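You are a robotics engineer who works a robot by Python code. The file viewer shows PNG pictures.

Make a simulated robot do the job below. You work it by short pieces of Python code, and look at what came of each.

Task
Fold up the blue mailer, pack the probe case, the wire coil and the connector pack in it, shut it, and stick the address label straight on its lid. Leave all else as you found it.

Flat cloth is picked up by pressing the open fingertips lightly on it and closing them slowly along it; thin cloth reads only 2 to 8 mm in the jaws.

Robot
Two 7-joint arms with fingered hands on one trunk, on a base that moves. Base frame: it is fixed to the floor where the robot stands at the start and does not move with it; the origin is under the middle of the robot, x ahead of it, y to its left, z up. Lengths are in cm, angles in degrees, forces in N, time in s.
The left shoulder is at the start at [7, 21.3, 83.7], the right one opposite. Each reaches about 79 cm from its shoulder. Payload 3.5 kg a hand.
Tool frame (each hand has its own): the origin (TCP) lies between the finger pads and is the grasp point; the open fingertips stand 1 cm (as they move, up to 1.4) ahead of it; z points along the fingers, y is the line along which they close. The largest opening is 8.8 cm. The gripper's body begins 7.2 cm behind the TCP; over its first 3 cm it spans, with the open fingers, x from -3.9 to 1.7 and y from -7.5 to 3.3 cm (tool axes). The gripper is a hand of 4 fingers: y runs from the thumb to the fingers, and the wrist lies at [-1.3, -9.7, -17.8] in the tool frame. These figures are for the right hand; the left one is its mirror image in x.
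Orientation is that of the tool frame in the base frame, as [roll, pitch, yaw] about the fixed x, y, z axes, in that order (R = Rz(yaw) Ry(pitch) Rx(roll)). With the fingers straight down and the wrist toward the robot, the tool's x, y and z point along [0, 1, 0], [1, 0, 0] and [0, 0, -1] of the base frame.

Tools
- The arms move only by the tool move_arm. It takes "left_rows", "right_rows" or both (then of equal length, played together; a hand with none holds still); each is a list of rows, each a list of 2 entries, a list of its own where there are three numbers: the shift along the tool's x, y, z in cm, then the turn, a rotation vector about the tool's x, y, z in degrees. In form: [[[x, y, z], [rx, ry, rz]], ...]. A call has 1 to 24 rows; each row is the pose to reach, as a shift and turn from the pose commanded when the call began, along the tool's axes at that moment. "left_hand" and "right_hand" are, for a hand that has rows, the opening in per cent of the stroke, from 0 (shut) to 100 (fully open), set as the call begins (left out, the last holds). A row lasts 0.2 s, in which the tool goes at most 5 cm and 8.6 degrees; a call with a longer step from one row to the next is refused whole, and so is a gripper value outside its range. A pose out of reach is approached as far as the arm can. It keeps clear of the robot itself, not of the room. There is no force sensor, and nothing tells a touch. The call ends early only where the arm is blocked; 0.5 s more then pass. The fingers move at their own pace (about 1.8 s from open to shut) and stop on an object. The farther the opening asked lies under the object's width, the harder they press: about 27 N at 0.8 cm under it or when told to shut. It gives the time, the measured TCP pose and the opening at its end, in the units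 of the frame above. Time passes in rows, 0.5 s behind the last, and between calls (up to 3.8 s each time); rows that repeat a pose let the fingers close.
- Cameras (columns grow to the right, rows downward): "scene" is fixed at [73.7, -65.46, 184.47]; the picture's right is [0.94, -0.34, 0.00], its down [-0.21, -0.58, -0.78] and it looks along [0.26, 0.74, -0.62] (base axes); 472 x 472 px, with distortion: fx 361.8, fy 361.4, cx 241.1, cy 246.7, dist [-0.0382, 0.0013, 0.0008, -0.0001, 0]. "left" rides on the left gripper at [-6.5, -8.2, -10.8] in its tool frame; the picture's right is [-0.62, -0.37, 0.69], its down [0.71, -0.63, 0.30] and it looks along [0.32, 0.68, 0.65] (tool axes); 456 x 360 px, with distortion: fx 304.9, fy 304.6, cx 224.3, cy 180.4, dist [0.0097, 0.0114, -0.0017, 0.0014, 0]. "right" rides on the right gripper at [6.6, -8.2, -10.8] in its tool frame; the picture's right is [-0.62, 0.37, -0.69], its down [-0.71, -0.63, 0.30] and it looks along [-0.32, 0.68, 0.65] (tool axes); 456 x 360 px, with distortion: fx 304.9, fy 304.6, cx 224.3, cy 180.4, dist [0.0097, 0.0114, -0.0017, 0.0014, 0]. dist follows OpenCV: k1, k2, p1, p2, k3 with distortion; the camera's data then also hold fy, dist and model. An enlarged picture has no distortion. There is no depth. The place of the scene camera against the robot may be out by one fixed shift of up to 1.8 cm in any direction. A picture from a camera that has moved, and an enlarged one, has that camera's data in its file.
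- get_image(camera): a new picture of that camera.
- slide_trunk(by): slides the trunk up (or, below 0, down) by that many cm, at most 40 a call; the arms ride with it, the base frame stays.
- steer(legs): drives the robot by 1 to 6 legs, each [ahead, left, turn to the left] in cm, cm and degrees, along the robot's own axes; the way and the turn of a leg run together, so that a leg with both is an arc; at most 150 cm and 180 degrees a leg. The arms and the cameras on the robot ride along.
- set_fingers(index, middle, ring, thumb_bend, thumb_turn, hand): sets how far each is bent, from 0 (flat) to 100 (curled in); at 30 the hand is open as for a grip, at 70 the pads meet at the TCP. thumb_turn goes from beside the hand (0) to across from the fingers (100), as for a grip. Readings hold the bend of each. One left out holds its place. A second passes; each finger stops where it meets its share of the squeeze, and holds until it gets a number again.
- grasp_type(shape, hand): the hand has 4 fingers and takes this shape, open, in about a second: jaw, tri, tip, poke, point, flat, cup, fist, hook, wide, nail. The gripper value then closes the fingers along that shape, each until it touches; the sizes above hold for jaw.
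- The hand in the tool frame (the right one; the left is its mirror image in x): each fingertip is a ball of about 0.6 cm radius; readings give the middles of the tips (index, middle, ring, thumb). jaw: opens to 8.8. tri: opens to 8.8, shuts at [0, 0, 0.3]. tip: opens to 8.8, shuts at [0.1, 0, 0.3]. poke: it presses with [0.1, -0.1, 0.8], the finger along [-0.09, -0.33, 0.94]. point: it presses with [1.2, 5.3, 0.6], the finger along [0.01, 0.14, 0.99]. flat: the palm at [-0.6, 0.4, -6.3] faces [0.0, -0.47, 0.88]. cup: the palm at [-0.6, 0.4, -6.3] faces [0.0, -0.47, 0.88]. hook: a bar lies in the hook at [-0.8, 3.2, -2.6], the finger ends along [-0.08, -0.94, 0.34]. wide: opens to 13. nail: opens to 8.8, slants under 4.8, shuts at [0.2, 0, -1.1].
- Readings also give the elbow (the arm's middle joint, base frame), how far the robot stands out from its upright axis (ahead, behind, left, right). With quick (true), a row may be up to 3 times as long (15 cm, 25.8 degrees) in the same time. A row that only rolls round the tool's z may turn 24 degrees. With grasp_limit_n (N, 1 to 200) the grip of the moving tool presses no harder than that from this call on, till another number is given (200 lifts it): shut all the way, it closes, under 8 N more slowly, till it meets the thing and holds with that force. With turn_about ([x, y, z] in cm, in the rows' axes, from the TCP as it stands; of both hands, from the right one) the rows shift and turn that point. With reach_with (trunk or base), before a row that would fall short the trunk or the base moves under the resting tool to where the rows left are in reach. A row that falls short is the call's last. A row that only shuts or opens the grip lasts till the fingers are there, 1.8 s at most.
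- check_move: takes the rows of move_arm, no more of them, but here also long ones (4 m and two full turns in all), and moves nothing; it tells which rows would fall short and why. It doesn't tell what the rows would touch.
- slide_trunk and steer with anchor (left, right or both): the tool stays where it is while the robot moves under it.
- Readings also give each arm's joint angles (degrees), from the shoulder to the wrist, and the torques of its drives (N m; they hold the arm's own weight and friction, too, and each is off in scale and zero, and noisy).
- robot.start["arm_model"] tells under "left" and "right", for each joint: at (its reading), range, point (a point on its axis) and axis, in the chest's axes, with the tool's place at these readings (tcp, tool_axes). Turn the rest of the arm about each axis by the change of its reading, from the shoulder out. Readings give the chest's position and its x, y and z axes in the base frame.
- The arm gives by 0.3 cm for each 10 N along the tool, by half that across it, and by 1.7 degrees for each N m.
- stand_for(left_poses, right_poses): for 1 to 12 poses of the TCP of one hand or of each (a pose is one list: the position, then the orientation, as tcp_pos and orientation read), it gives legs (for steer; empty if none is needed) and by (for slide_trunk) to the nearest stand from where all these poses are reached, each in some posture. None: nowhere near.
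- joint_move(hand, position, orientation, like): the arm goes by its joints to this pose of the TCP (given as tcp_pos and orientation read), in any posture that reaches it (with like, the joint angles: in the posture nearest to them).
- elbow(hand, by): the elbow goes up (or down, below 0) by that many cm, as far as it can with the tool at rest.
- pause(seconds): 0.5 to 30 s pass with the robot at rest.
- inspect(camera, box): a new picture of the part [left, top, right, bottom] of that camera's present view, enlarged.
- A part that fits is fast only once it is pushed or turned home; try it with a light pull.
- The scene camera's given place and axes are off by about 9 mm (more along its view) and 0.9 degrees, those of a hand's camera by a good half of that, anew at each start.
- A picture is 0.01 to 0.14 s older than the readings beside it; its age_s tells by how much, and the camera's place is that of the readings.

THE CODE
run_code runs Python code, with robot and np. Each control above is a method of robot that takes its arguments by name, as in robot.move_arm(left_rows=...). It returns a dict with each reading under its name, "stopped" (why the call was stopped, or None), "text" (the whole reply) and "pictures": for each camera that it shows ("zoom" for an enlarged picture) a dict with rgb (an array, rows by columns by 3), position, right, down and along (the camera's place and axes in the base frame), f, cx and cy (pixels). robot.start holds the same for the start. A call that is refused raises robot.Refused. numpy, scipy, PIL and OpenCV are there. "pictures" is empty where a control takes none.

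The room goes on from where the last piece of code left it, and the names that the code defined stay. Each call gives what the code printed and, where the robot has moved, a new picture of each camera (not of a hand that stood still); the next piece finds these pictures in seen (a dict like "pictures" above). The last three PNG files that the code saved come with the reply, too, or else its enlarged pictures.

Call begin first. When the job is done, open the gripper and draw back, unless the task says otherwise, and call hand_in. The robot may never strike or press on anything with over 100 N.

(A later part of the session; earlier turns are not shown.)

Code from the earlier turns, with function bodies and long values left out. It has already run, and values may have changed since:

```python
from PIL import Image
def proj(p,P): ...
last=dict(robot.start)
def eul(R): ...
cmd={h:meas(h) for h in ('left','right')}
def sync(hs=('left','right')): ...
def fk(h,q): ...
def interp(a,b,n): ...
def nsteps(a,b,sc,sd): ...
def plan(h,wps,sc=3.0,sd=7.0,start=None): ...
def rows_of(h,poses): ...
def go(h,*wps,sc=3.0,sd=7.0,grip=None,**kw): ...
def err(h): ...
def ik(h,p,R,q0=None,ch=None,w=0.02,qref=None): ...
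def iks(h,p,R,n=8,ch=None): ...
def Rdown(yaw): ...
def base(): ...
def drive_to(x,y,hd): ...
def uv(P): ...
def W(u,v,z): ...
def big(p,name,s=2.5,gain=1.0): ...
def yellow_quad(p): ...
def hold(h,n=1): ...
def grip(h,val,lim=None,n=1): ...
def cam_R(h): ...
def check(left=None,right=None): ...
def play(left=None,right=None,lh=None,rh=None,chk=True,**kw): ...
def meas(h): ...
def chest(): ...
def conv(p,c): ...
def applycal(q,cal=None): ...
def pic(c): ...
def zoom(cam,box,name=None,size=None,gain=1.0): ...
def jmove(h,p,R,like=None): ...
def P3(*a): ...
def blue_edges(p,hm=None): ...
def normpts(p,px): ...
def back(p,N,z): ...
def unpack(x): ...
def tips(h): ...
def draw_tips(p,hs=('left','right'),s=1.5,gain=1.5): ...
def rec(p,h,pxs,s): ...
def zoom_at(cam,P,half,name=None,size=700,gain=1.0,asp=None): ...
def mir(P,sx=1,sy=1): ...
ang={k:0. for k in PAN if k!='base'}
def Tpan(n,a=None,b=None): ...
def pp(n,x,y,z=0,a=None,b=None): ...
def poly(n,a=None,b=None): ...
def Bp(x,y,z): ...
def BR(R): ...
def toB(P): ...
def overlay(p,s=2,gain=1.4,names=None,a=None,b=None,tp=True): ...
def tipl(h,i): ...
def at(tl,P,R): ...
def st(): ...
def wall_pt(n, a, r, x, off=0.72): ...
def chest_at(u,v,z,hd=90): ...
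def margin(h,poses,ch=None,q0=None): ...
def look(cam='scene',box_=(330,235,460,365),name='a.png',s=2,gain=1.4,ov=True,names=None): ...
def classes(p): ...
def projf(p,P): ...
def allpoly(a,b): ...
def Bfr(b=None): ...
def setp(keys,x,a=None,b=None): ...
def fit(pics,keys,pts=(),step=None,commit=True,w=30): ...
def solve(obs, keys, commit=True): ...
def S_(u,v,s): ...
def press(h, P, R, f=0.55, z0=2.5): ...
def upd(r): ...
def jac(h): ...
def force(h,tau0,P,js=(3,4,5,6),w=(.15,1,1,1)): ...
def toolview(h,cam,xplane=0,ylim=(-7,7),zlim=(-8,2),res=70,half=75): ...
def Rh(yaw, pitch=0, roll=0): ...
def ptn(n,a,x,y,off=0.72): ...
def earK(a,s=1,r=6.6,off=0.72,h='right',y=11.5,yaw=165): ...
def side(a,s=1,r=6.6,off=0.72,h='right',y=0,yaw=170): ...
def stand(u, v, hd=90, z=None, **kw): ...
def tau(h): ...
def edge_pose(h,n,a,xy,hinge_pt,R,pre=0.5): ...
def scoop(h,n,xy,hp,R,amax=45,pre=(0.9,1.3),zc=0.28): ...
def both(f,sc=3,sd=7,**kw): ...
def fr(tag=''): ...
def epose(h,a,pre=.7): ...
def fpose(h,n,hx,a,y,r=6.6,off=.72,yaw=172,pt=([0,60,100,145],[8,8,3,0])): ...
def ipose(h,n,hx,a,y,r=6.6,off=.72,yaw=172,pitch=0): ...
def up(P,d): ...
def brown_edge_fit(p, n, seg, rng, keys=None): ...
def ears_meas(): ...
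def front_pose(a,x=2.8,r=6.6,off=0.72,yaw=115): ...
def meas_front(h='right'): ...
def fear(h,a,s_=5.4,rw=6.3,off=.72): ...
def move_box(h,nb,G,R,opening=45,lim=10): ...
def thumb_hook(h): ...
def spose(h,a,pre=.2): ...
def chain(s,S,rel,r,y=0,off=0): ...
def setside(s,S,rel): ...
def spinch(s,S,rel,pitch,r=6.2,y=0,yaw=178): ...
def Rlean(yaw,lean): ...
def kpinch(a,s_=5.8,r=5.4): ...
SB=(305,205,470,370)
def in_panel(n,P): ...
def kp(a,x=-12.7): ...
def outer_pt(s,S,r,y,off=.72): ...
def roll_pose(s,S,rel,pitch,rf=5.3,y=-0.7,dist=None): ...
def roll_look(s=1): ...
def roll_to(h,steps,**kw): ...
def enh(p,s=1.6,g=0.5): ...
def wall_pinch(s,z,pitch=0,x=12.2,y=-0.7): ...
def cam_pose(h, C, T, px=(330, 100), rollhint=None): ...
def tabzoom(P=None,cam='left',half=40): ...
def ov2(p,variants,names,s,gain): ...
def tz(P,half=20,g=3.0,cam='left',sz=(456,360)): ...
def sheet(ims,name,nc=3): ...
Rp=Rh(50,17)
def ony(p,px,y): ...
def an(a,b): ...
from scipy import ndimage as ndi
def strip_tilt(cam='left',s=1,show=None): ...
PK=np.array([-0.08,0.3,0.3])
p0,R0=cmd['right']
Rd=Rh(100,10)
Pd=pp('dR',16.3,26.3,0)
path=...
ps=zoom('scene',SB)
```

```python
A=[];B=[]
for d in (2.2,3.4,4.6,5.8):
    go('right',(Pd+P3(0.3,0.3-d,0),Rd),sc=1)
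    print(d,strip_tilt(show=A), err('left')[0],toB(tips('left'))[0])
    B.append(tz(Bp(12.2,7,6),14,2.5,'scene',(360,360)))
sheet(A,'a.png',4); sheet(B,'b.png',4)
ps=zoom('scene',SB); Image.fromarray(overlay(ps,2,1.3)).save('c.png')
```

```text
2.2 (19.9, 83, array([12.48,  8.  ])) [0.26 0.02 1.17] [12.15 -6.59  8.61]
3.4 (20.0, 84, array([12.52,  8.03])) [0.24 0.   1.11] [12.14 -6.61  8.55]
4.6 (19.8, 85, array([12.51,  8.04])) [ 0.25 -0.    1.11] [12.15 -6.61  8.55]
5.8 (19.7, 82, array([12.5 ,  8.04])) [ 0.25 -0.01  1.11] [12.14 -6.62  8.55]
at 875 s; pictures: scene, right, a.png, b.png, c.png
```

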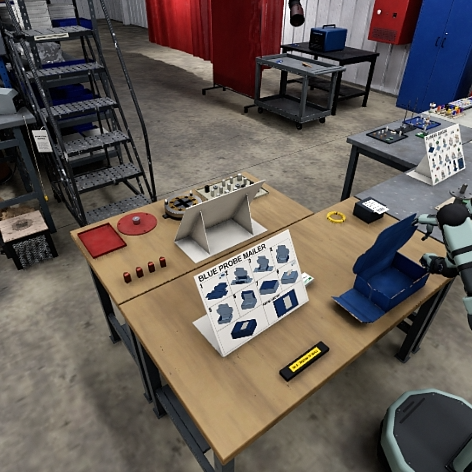

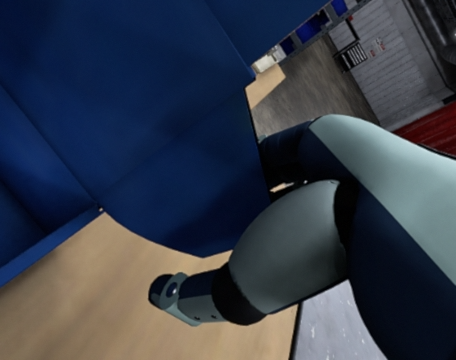

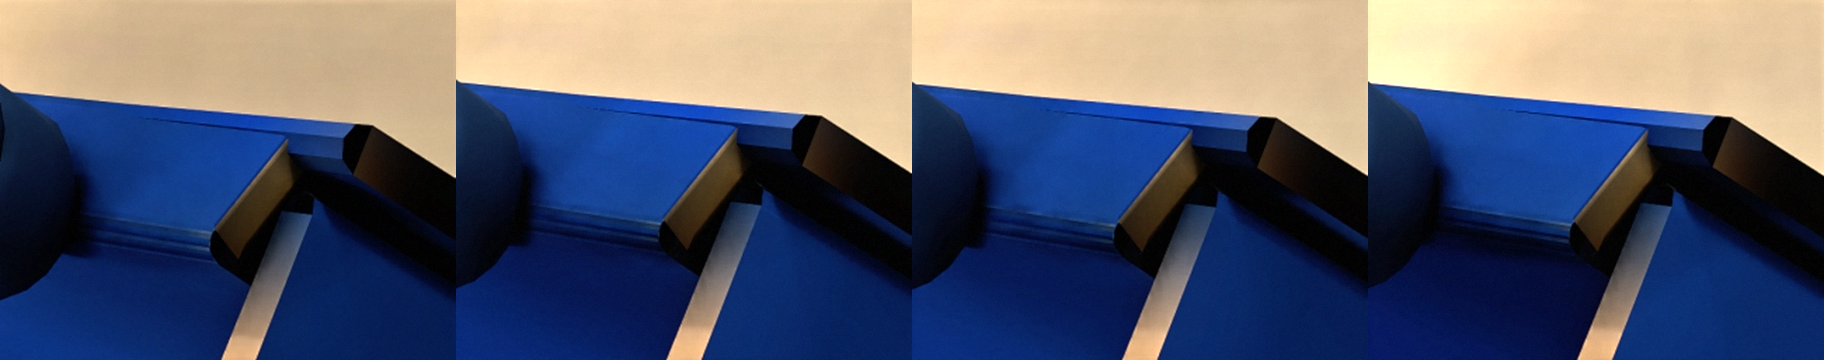

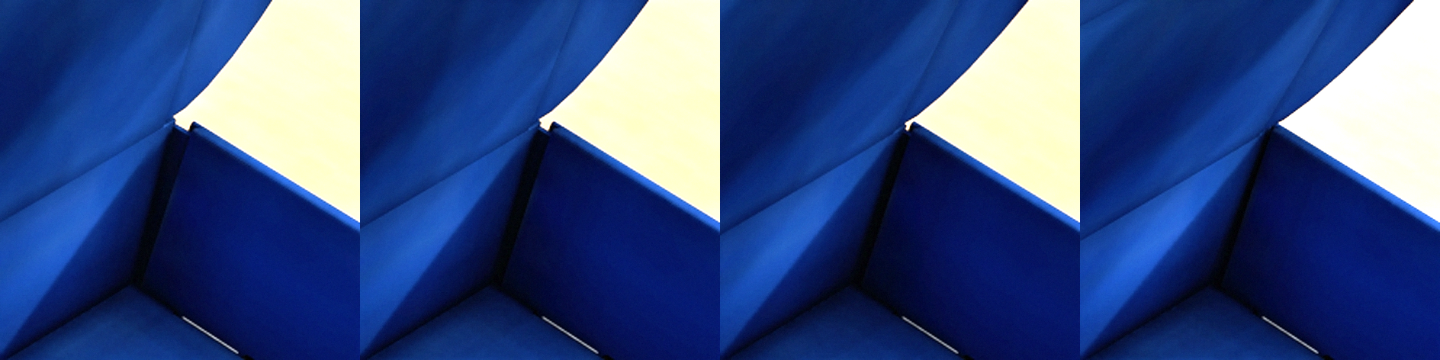

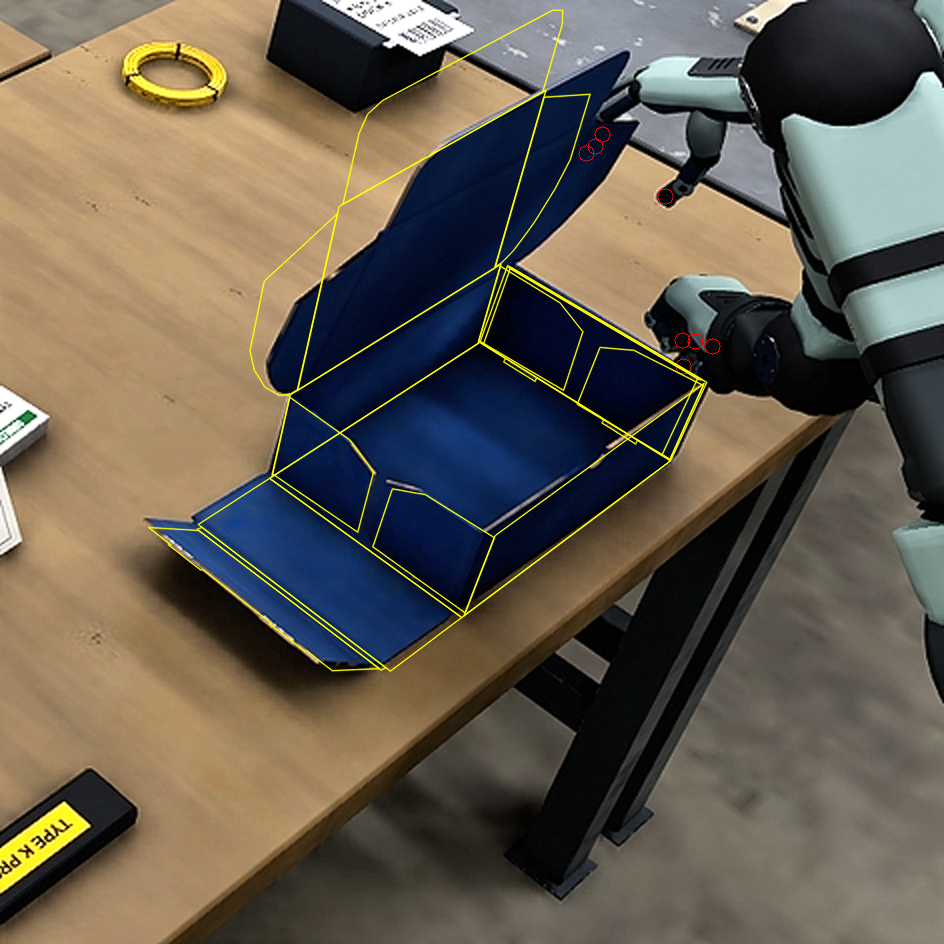

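```python
go('right',(Pd+P3(0.3,0.3-1.5,0),Rd),sc=1.5)
A=[]
for z in (8.0,8.4,8.65,8.9,9.6):
    go('left',at(PK,Bp(11.9 if z<8.3 else 12.05,-6.5,z),Rp),sc=.3)
    print(z,strip_tilt(show=A), err('left')[0],toB(tips('left'))[0])
upd(robot.pause(seconds=2)); print(strip_tilt(show=A))
sheet(A,'a.png')
z3=zoom_at('scene',Bp(10,0,3),26,'c.png',900,2.5)
```

```text
8.0 (20.0, 81, array([12.58,  8.05])) [ 0.15 -0.01  0.58] [12.14 -6.62  8.57]
8.4 (20.4, 82, array([12.64,  8.36])) [0.17 0.08 0.22] [12.39 -6.36  8.59]
8.65 (20.5, 85, array([12.56,  8.2 ])) [0.16 0.13 0.05] [12.34 -6.21  8.69]
8.9 (26.7, 76, array([12.69,  8.24])) [ 0.05  0.12 -0.11] [12.19 -6.36  8.78]
9.6 (29.3, 71, array([12.68,  8.22])) [-0.01  0.16 -0.08] [11.95 -6.66  9.47]
(29.5, 69, array([12.67,  8.23]))
at 883 s; pictures: scene, right, left, a.png, c.png
```

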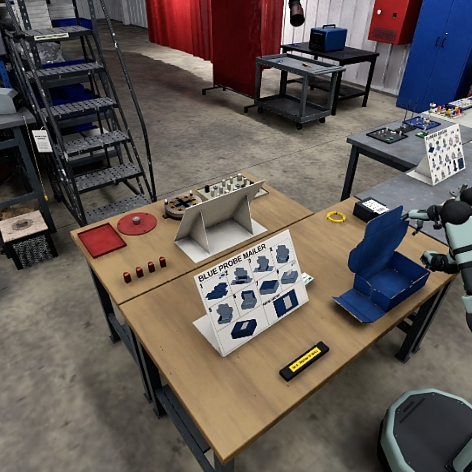

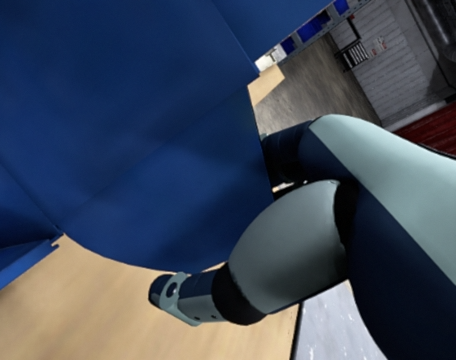

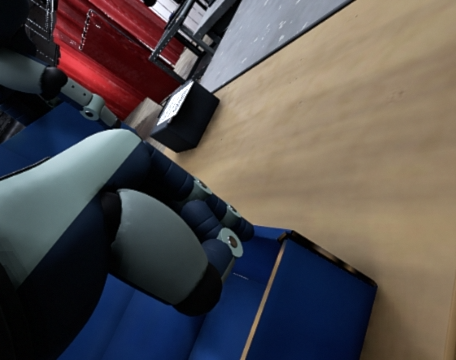

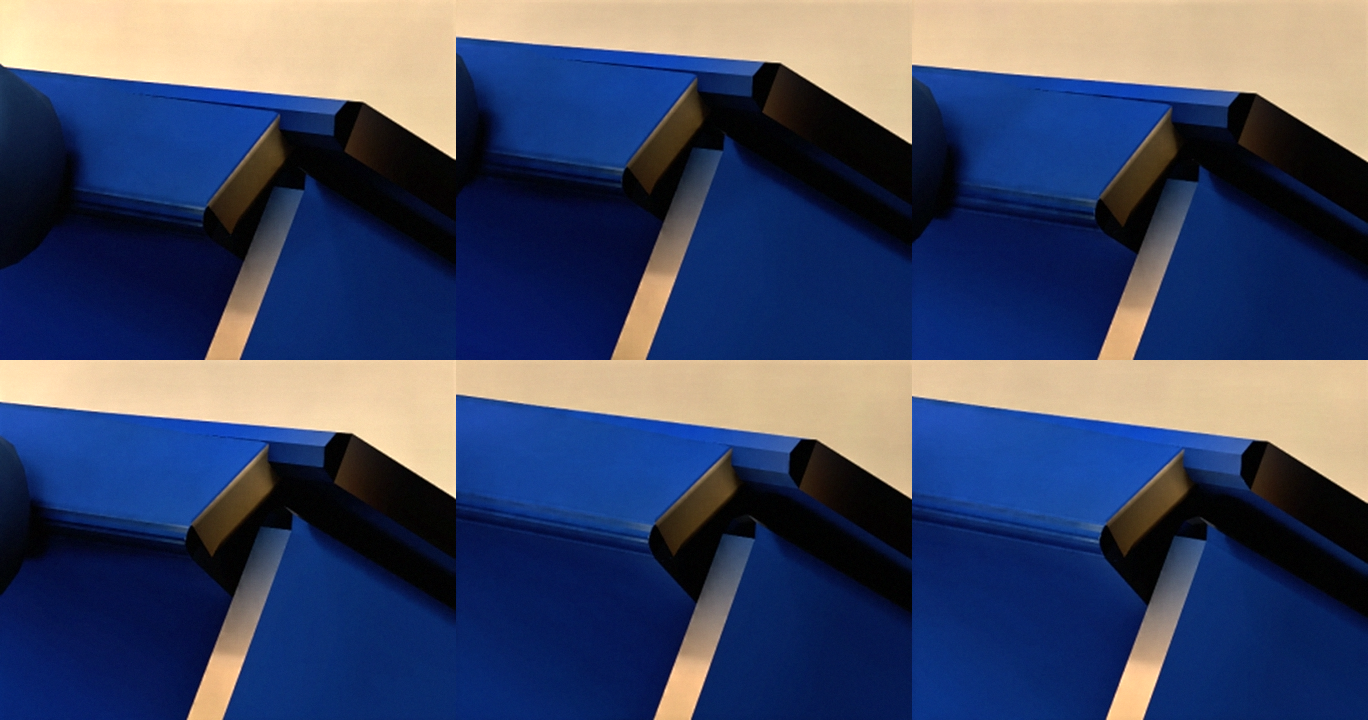

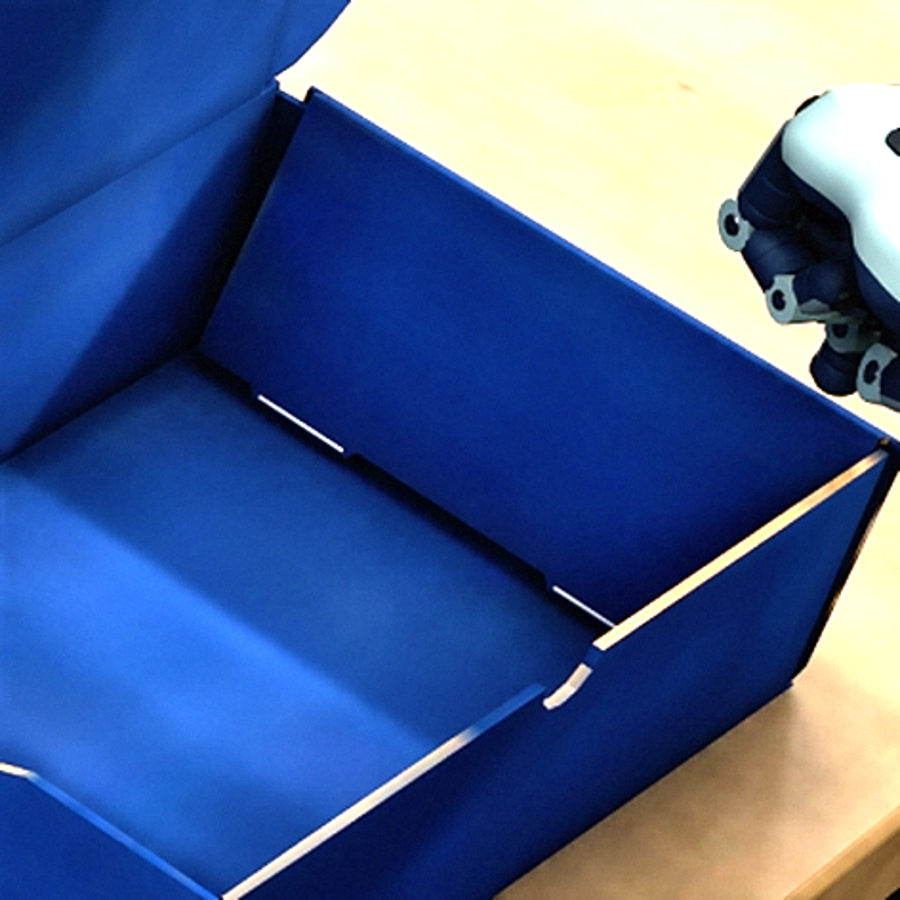

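```python
go('right',(Pd+P3(0.3,0,0),Rd),(Pd+P3(0.5,0,8),Rd),(Bp(22,2,25),Rh(130,5)),sc=2.5)
go('left',at(PK,Bp(11.5,-6.5,12),Rp),at(PK,Bp(0,-2,14),Rh(45,5)))
upd(robot.grasp_type(shape='jaw',hand='left'))
grip('left',55,27,1)
ps=zoom('scene',SB,'a.png',1000,1.3); pl=pic('left')
Image.fromarray(overlay(pl,2,1.5)).save('b.png')
```

```text
left width 4.68 bend [48.0, 48.0, 48.0, 49.0, 100.0]
at 891 s; pictures: scene, right, left, a.png, b.png
```

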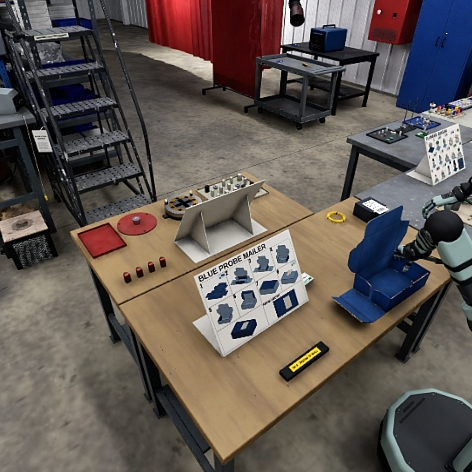

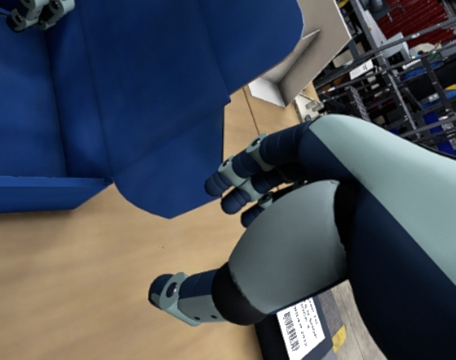

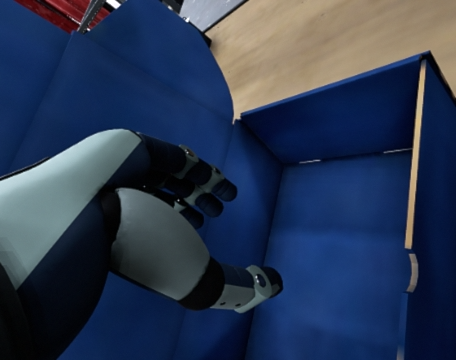

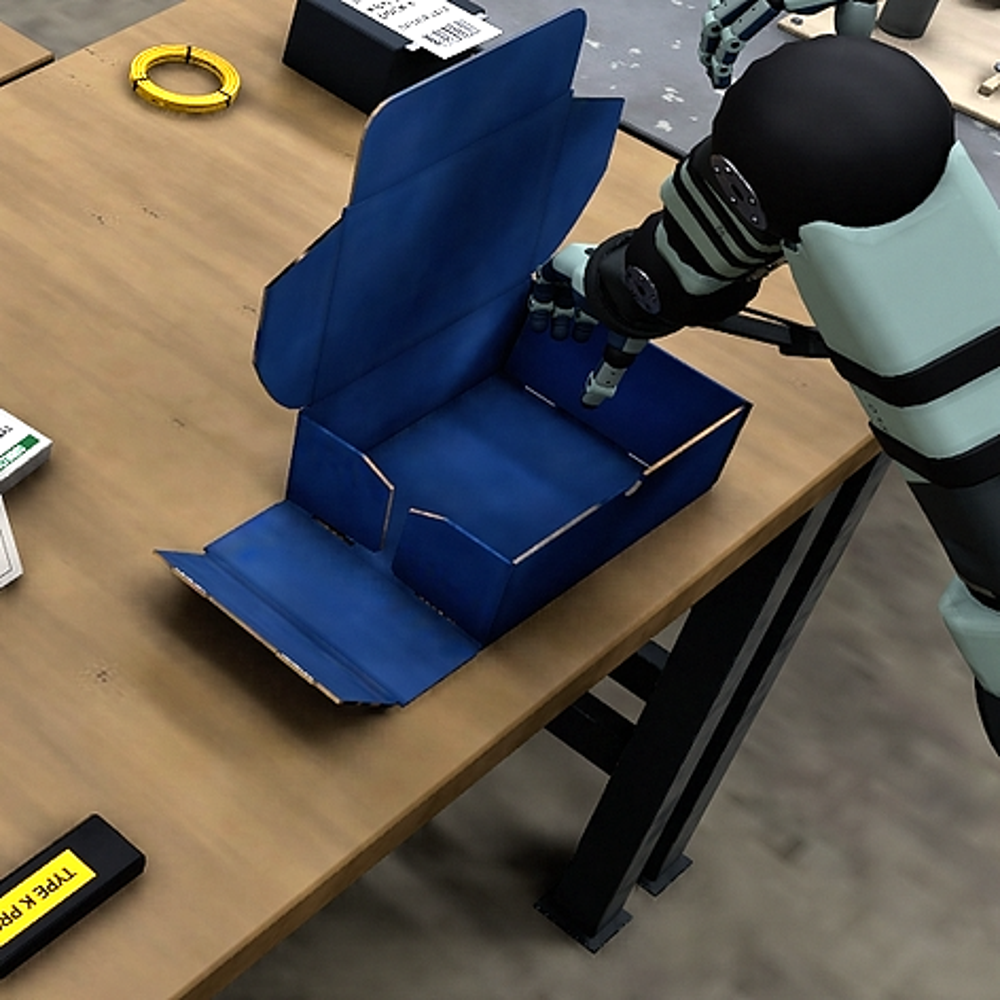

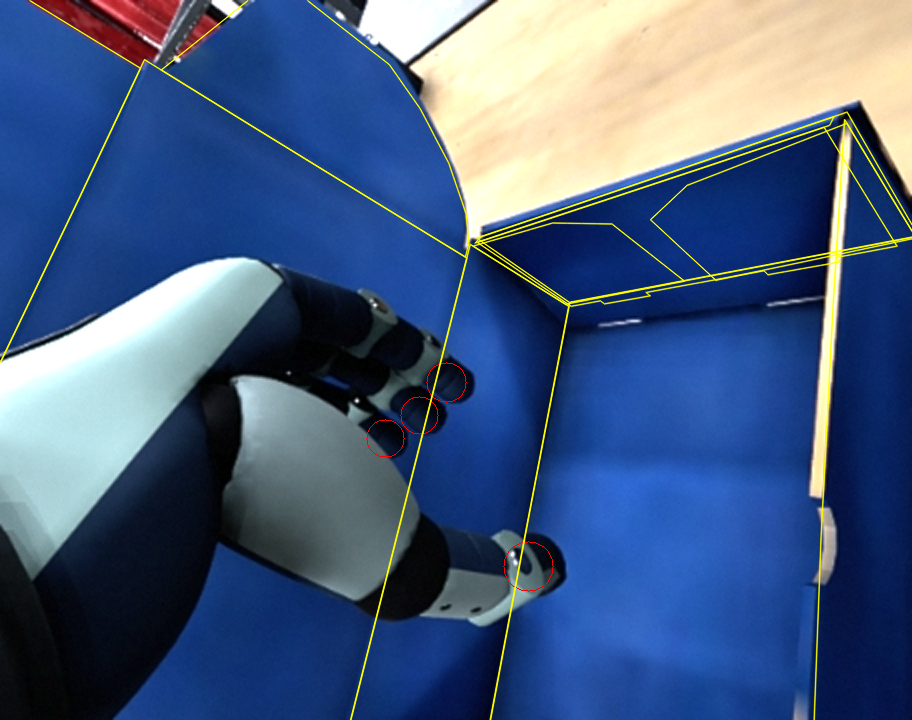

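```python
s=1000/472
obs=[(ps,'F',(-12.6,-16.1),S_(514,562,s)),(ps,'base',(-12.85,8.25),S_(286,500,s)),(ps,'base',(-12.85,-8.25),S_(485,645,s)),
(ps,'K',(-12.6,16.1),S_(301,411,s)),(ps,'base',(12.85,-8.25),S_(716,482,s)),
(pl,'F',(12.6,-16.1),S_(849,122,2)),(pl,'K',(12.6,16.1),S_(468,238,2))]
solve(obs,['x','y','th','F','K'])
solve([(pl,'SR',(20.7,-8.25),S_(857,104,2)),(pl,'SR',(20.7,8.25),S_(484,228,2))],['SR'])
ang['sR']=63; ang['IR']=104
Rl=Rh(50,0)
go('left',(Bp(-3,0.5,6),Rl),sc=2.5)
press('left',Bp(-3,0.5,0),Rl,f=0.9)
pl=pic('left'); Image.fromarray(overlay(pl,2,1.5)).save('b.png')
```

```text
{'x': 93.3, 'y': 13.8, 'th': -0.7, 'F': 91.2, 'K': 84.0} res [ 1.1 -0.2 -1.   0.1 -1.1  2.1 -0.1 -1.  -1.7  3.4 -0.9 -1.8  0.6  0. ]
{'SR': 88.6} res [-1.1  0.1 -1.3 -0.6]
press left z 0.15 err [0.2  0.43 1.  ] [0.86 0.84 1.16 0.86]
at 894 s; pictures: scene, left, b.png
```

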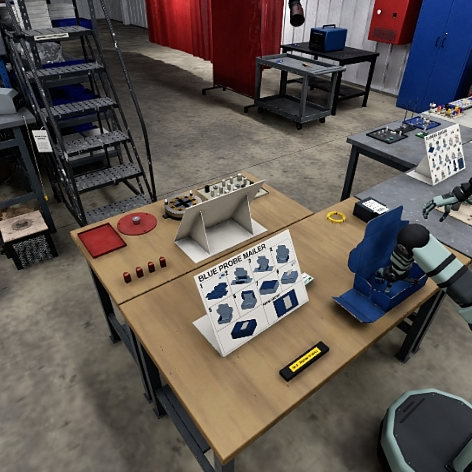

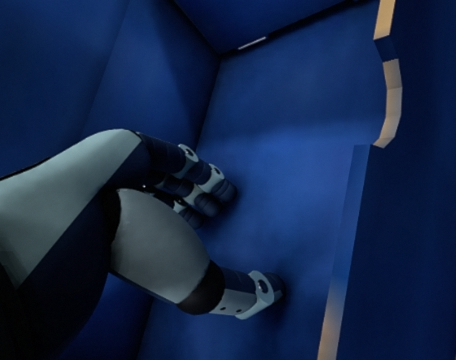

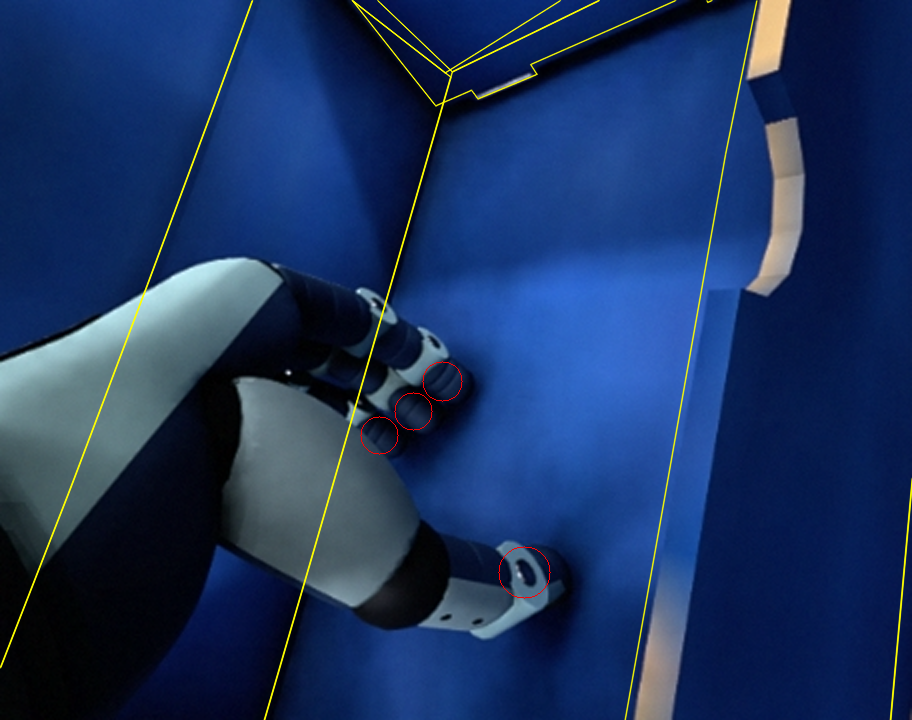

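```python
Rr=Rh(180,0)
go('right',(Bp(17,0,16),Rh(165,0)),(Bp(12,-1.5,12),Rr),sc=2.5,grip=40,grasp_limit_n=27)
upd(robot.set_fingers(index=62,middle=62,ring=62,thumb_bend=38,hand='right'))
MR=tipl('right',1); print(last['right_fingertips'])
rid=toB(pp('IR',21.3,0,0)); print('ridge',rid)
go('right',at(MR,Bp(rid[0]-1.3,-1,10),Rr),at(MR,Bp(rid[0]-1.3,-1,8.25),Rr),sc=1)
print(toB(tips('right')))
Image.fromarray(np.hstack([overlay(pic('left'),2,1.5),overlay(pic('right'),2,1.5)])).save('a.png')
z3=zoom_at('scene',Bp(10,0,3),26,'c.png',900,2.5)
```

```text
[[0.43, 1.53, 0.32], [-0.99, 1.58, 0.3], [-2.41, 1.41, 0.03], [-0.31, -4.06, 0.35]]
ridge [12.52 -0.    8.13]
[[11.2  -2.27  8.2 ]
 [11.14 -0.85  8.22]
 [11.31  0.57  8.5 ]
 [16.78 -1.51  8.19]]
at 899 s; pictures: scene, right, left, a.png, c.png
```

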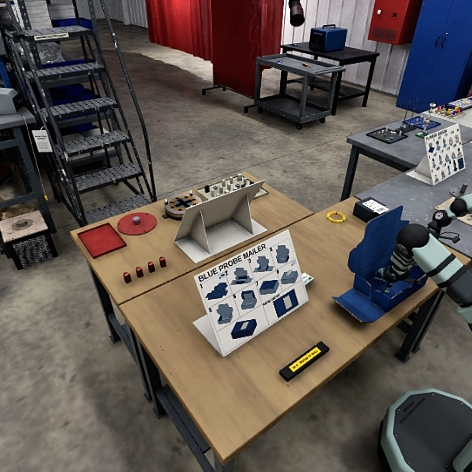

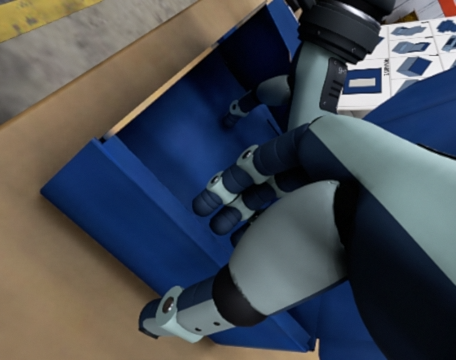

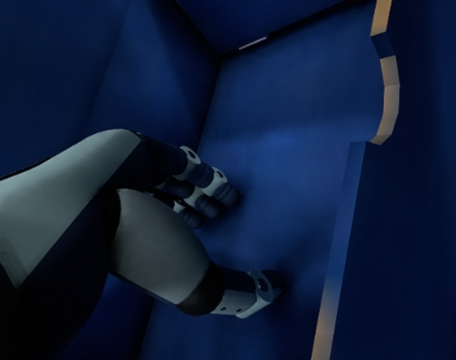

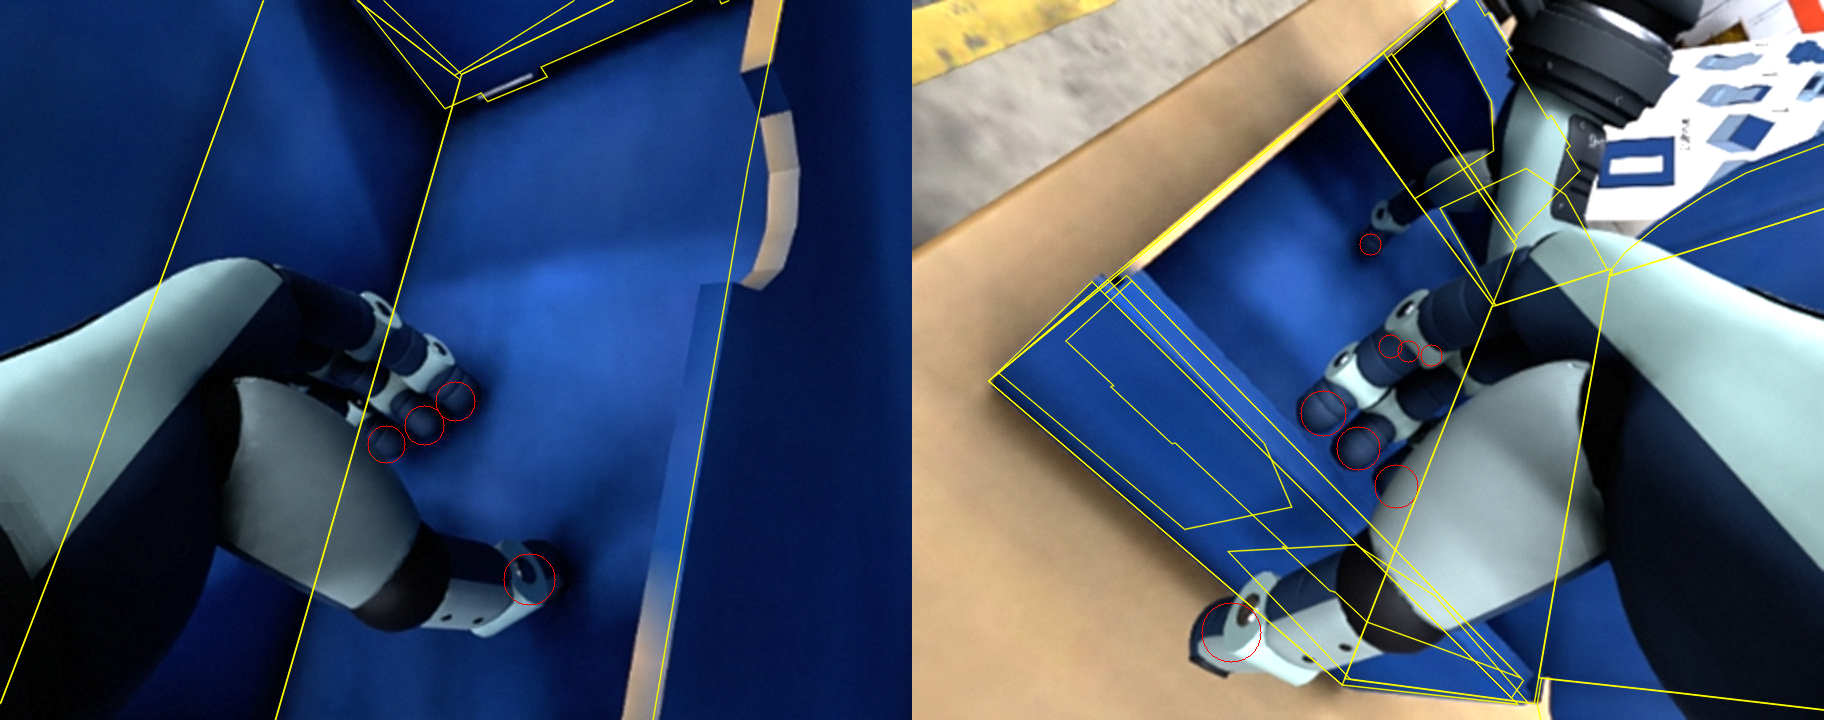

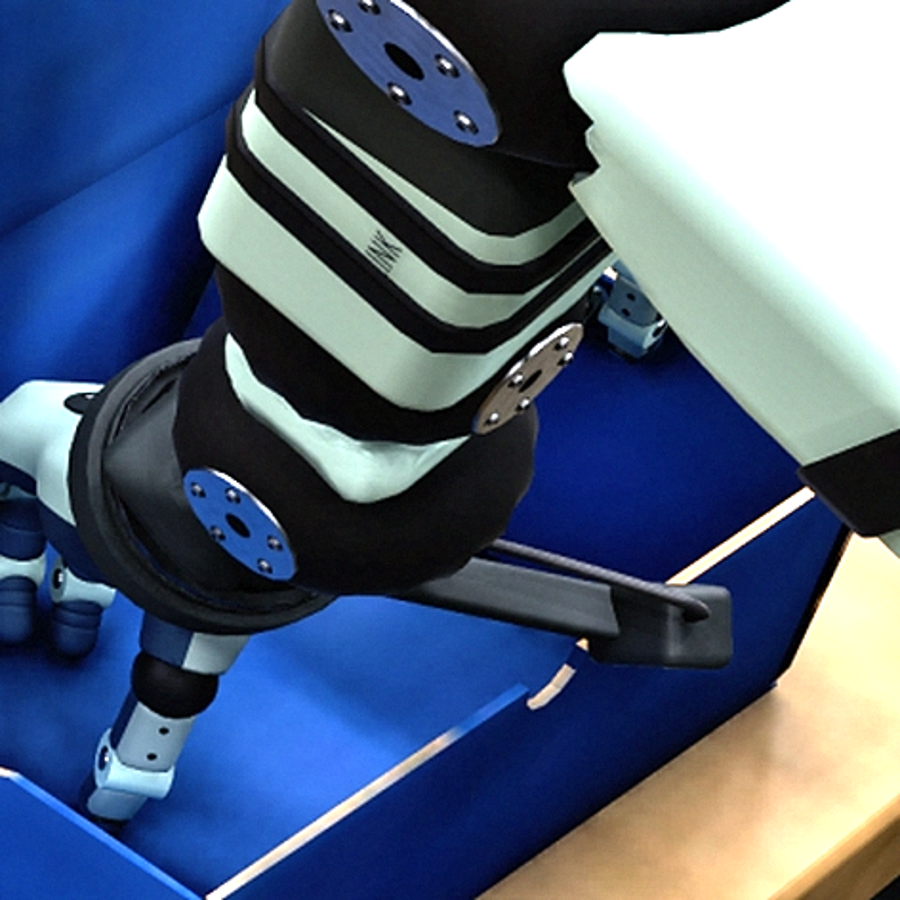

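```python
def bead(cam='left',s=1,y=4.3,rx=12.5):
    p=pic(cam); im=p['rgb'].astype(float); w=(im.min(2)>0.55*im.max(2))&(im[...,2]>=im[...,0]*0.95)&(im.min(2)>60)
    best=None
    for ph in np.arange(-3,85,0.5):
        a=np.radians(ph); P=np.array([Bp(s*(rx-7.85*np.sin(a)-.12*np.cos(a)),y+dy,8.1-7.85*np.cos(a)) for dy in np.linspace(-.8,.8,7)])
        px=proj(p,P)
        if px.min()<3 or (px[:,0]>452).any() or (px[:,1]>356).any(): continue
        v=ndi.map_coordinates(im[...,0],[px[:,1],px[:,0]],order=1); sc=np.sort(v)[2]
        if best is None or sc>best[0]: best=(round(sc),ph)
    return best
t0=tau('right'); A=[]
print(bead())
for x in (11.6,11.9,12.2,12.5,12.8,13.1):
    go('right',at(MR,Bp(x,-1,8.25),Rr),sc=.4)
    T=toB(tips('right')); F=force('right',t0,tips('right')[:2].mean(0))[0]
    print(x,'tip',T[1],'err',err('right')[0],'F',F,last['right_bend'][:3],bead())
    A.append(np.clip(pic('left')['rgb']*1.6,0,255).astype(np.uint8))
    if np.linalg.norm(F)>20: break
sheet(A,'a.png')
Image.fromarray(np.hstack([overlay(pic('left'),2,1.5),overlay(pic('right'),2,1.5)])).save('b.png')
```

```text
(84, np.float64(12.5))
11.6 tip [11.52 -1.07  8.22] err [-0.07 -0.06 -0.03] F [-0.88 -0.18  0.26] [62.0, 62.0, 62.0] (77, np.float64(13.0))
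11.9 tip [11.76 -0.88  8.09] err [-0.13  0.07 -0.04] F [-1.4  -0.58  3.85] [61.0, 61.0, 62.0] (96, np.float64(15.5))
12.2 tip [11.93 -1.26  8.33] err [-0.24  0.03  0.1 ] F [-7.31  1.47  0.87] [61.0, 61.0, 62.0] (123, np.float64(22.5))
12.5 tip [11.86 -1.01  8.31] err [-0.64 -0.08  0.3 ] F [-11.92  -0.64   4.72] [61.0, 61.0, 62.0] (138, np.float64(24.0))
12.8 tip [12.22 -1.28  8.5 ] err [-0.4   0.04  0.24] F [-8.82  2.95  5.45] [60.0, 59.0, 62.0] (141, np.float64(21.5))
13.1 tip [12.29 -0.9   8.59] err [-0.63  0.05  0.51] F [-11.22   0.56   9.52] [60.0, 58.0, 62.0] (146, np.float64(23.5))
at 904 s; pictures: scene, right, a.png, b.png
```

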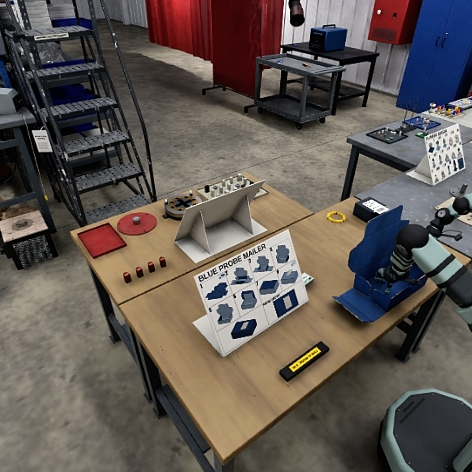

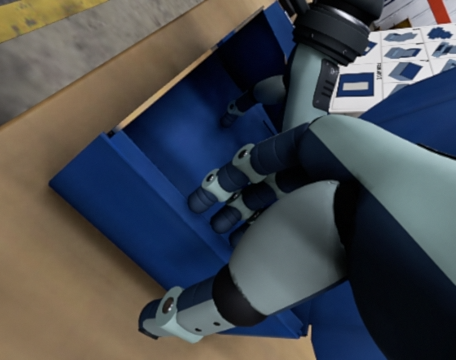

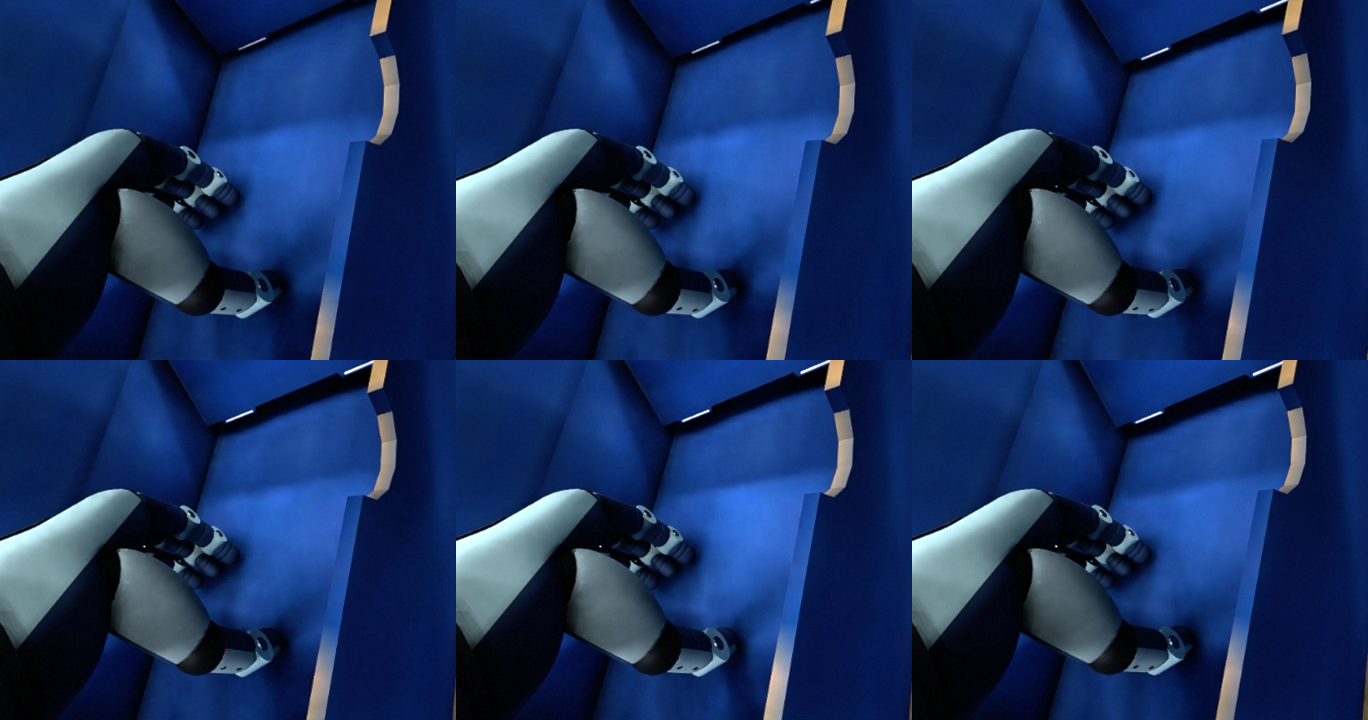

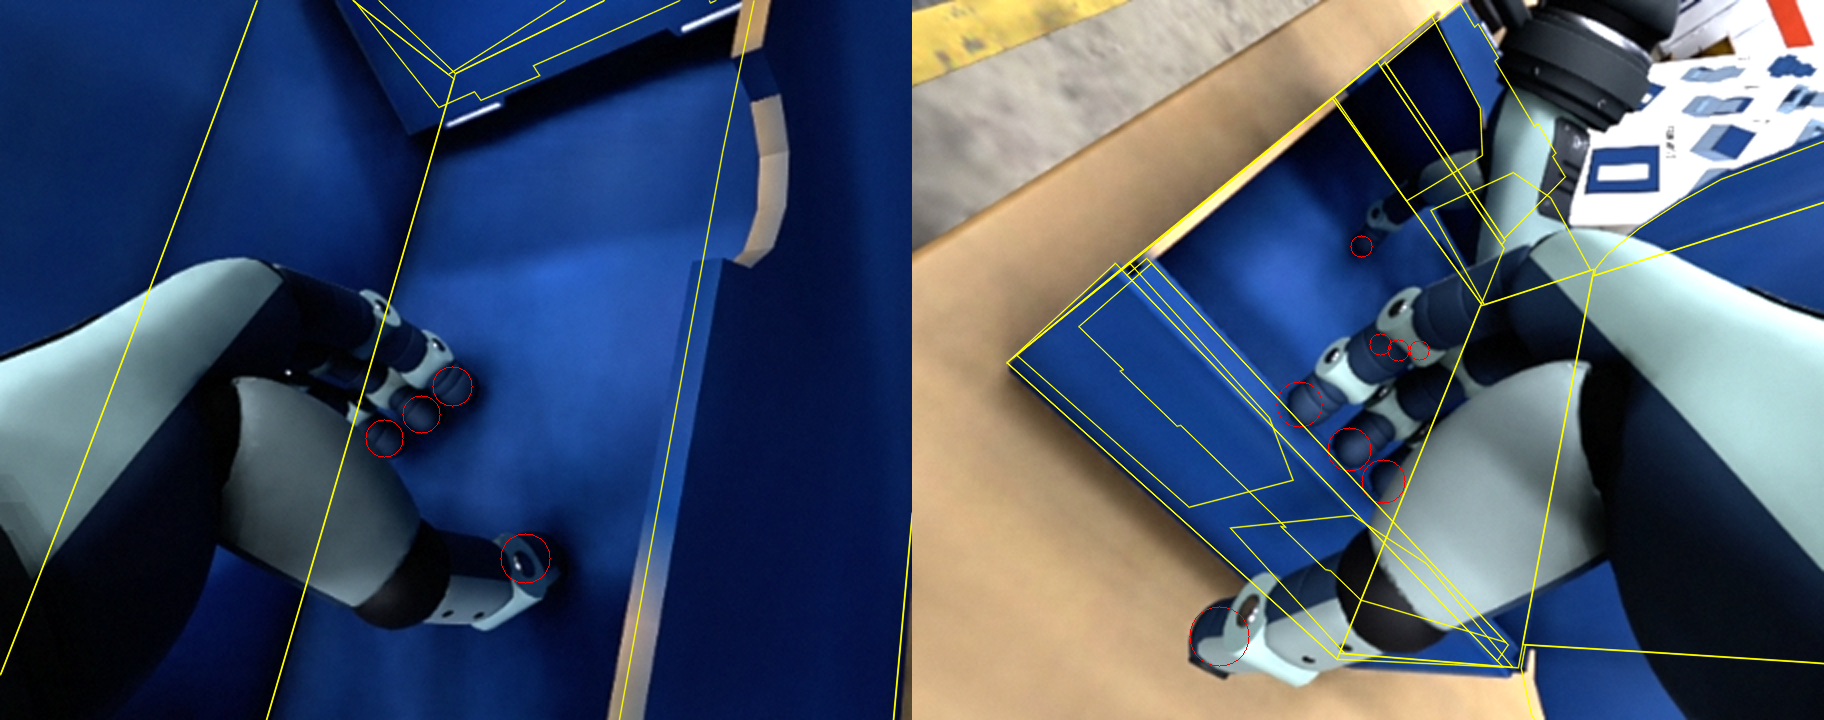

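```python
A=[tz(Bp(12.7,-7.5,8),22,2,'right')]
for x,z in ((13.1,7.9),(13.15,7.55),(13.2,7.2)):
    go('right',at(MR,Bp(x,-1,z),Rr),sc=.4)
    T=toB(tips('right')); F=force('right',t0,tips('right')[:2].mean(0))[0]
    print(x,z,'tip',T[0],T[1],'err',err('right')[0],'F',F,last['right_bend'][:3],bead())
    A.append(tz(Bp(12.7,-7.5,8),22,2,'right'))
    if T[1][2]<7.9: break
sheet(A,'a.png',4)
Image.fromarray(np.hstack([overlay(pic('left'),2,1.5),overlay(pic('right'),2,1.5)])).save('b.png')
```

```text
13.1 7.9 tip [12.41 -2.5   8.76] [12.31 -0.98  8.64] err [-0.62 -0.02  0.82] F [-11.38   0.29  12.08] [60.0, 59.0, 62.0] (110, np.float64(20.0))
13.15 7.55 tip [12.49 -2.37  8.44] [12.3 -0.8  8.5] err [-0.83  0.15  0.94] F [-13.33  -1.05  17.16] [62.0, 61.0, 62.0] (126, np.float64(20.5))
!! halted ['right'] [('right', array([-1.06,  0.21,  1.23]))]
clock: 905.5
left_tcp_pos: [164.51, 16.12, 81.21]
left_orientation: [179.0, -0.1, 156.8]
left_gripper_width: 4.53
left_shape: jaw
left_bend: [50.0, 47.0, 48.0, 50.0, 100.0]
left_fingertips: [[-0.51, 2.78, 0.4], [0.92, 3.1, 0.36], [2.25, 3.11, 0.01], [-0.06, -2.88, 0.18]]
left_joint angles: [122.3, 1
Traceback (most recent call last):
  File "code147", line 3, in <module>
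    go('right',at(MR,Bp(x,-1,z),Rr),sc=.4)
    ~~^^^^^^^^^^^^^^^^^^^^^^^^^^^^^^^^^^^^
  File "code7", line 37, in go
    return play(**{h:plan(h,wps,sc,sd),h[0]+'h':grip},**kw)
  File "code28", line 13, in play
    return _play0(left,right,lh,rh,**kw)
  File "code7", line 34, in play
    print('!! halted',short,[ (h,meas(h)[0]-cmd[h][0]) for h in P]); print(r['text'][:300]); sync(list(P)); raise RuntimeError('halted')
                                                                                                            ^^^^^^^^^^^^^^^^^^^^^^^^^^^^
RuntimeError: halted
at 906 s; pictures: scene, right, 1487_zoom.png, 1492_zoom.png, 1497_zoom.png
```

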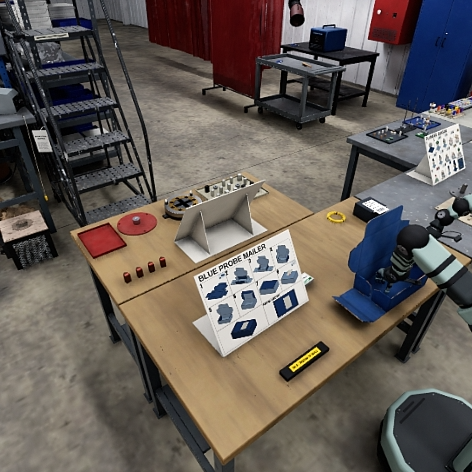

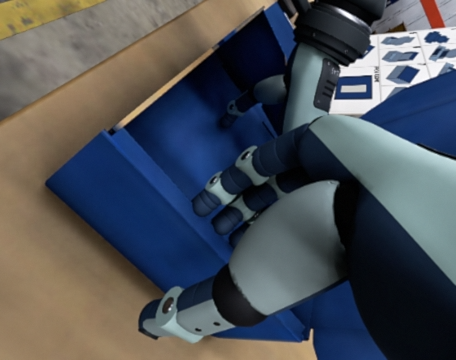

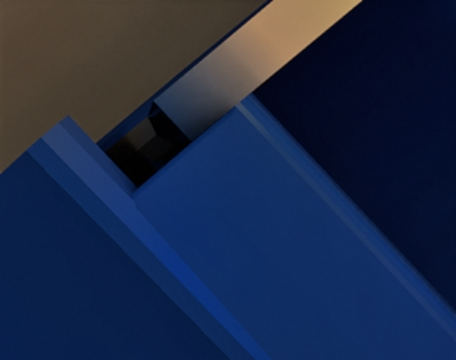

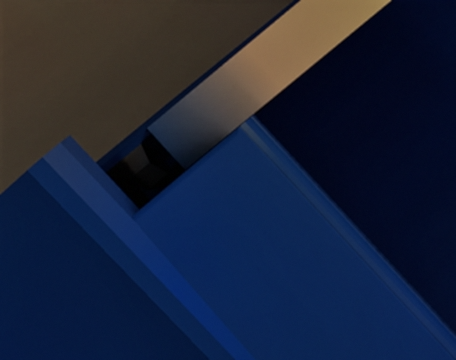

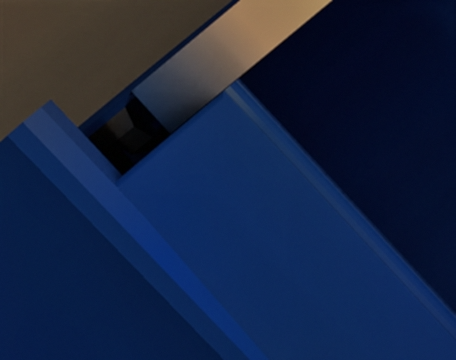

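```python
cmd['right']=at(MR,Bp(13.2,-1,7.2),Rr)
for i in range(4):
    T=toB(tips('right')); F=force('right',t0,tips('right')[:2].mean(0))[0]
    print(last['clock'],'tip',T[1],'err',err('right')[0],'F',F,last['right_bend'][:3],bead(),bead(y=-4.3))
    if i<3: upd(robot.pause(seconds=25))
Image.fromarray(np.hstack([overlay(pic('left'),2,1.5),overlay(pic('right'),2,1.5)])).save('b.png')
sheet([tz(Bp(12.7,-7.5,8),22,2,'right')],'a.png',1)
```

```text
905.5 tip [12.11 -0.74  8.45] err [-1.06  0.21  1.23] F [-14.17  -2.24  22.22] [62.0, 61.0, 62.0] (120, np.float64(19.5)) (10, np.float64(43.0))
930.6 tip [12.15 -0.74  8.42] err [-1.03  0.21  1.2 ] F [-15.28  -1.48  20.5 ] [61.0, 60.0, 62.0] (105, np.float64(18.5)) (10, np.float64(45.0))
955.6 tip [12.16 -0.74  8.42] err [-1.02  0.21  1.2 ] F [-15.26  -1.54  20.44] [61.0, 60.0, 62.0] (114, np.float64(18.5)) (12, np.float64(44.5))
980.6 tip [12.16 -0.74  8.42] err [-1.02  0.21  1.2 ] F [-15.66  -1.58  19.59] [61.0, 60.0, 62.0] (111, np.float64(18.5)) (12, np.float64(38.5))
at 981 s; pictures: scene, b.png, a.png
```

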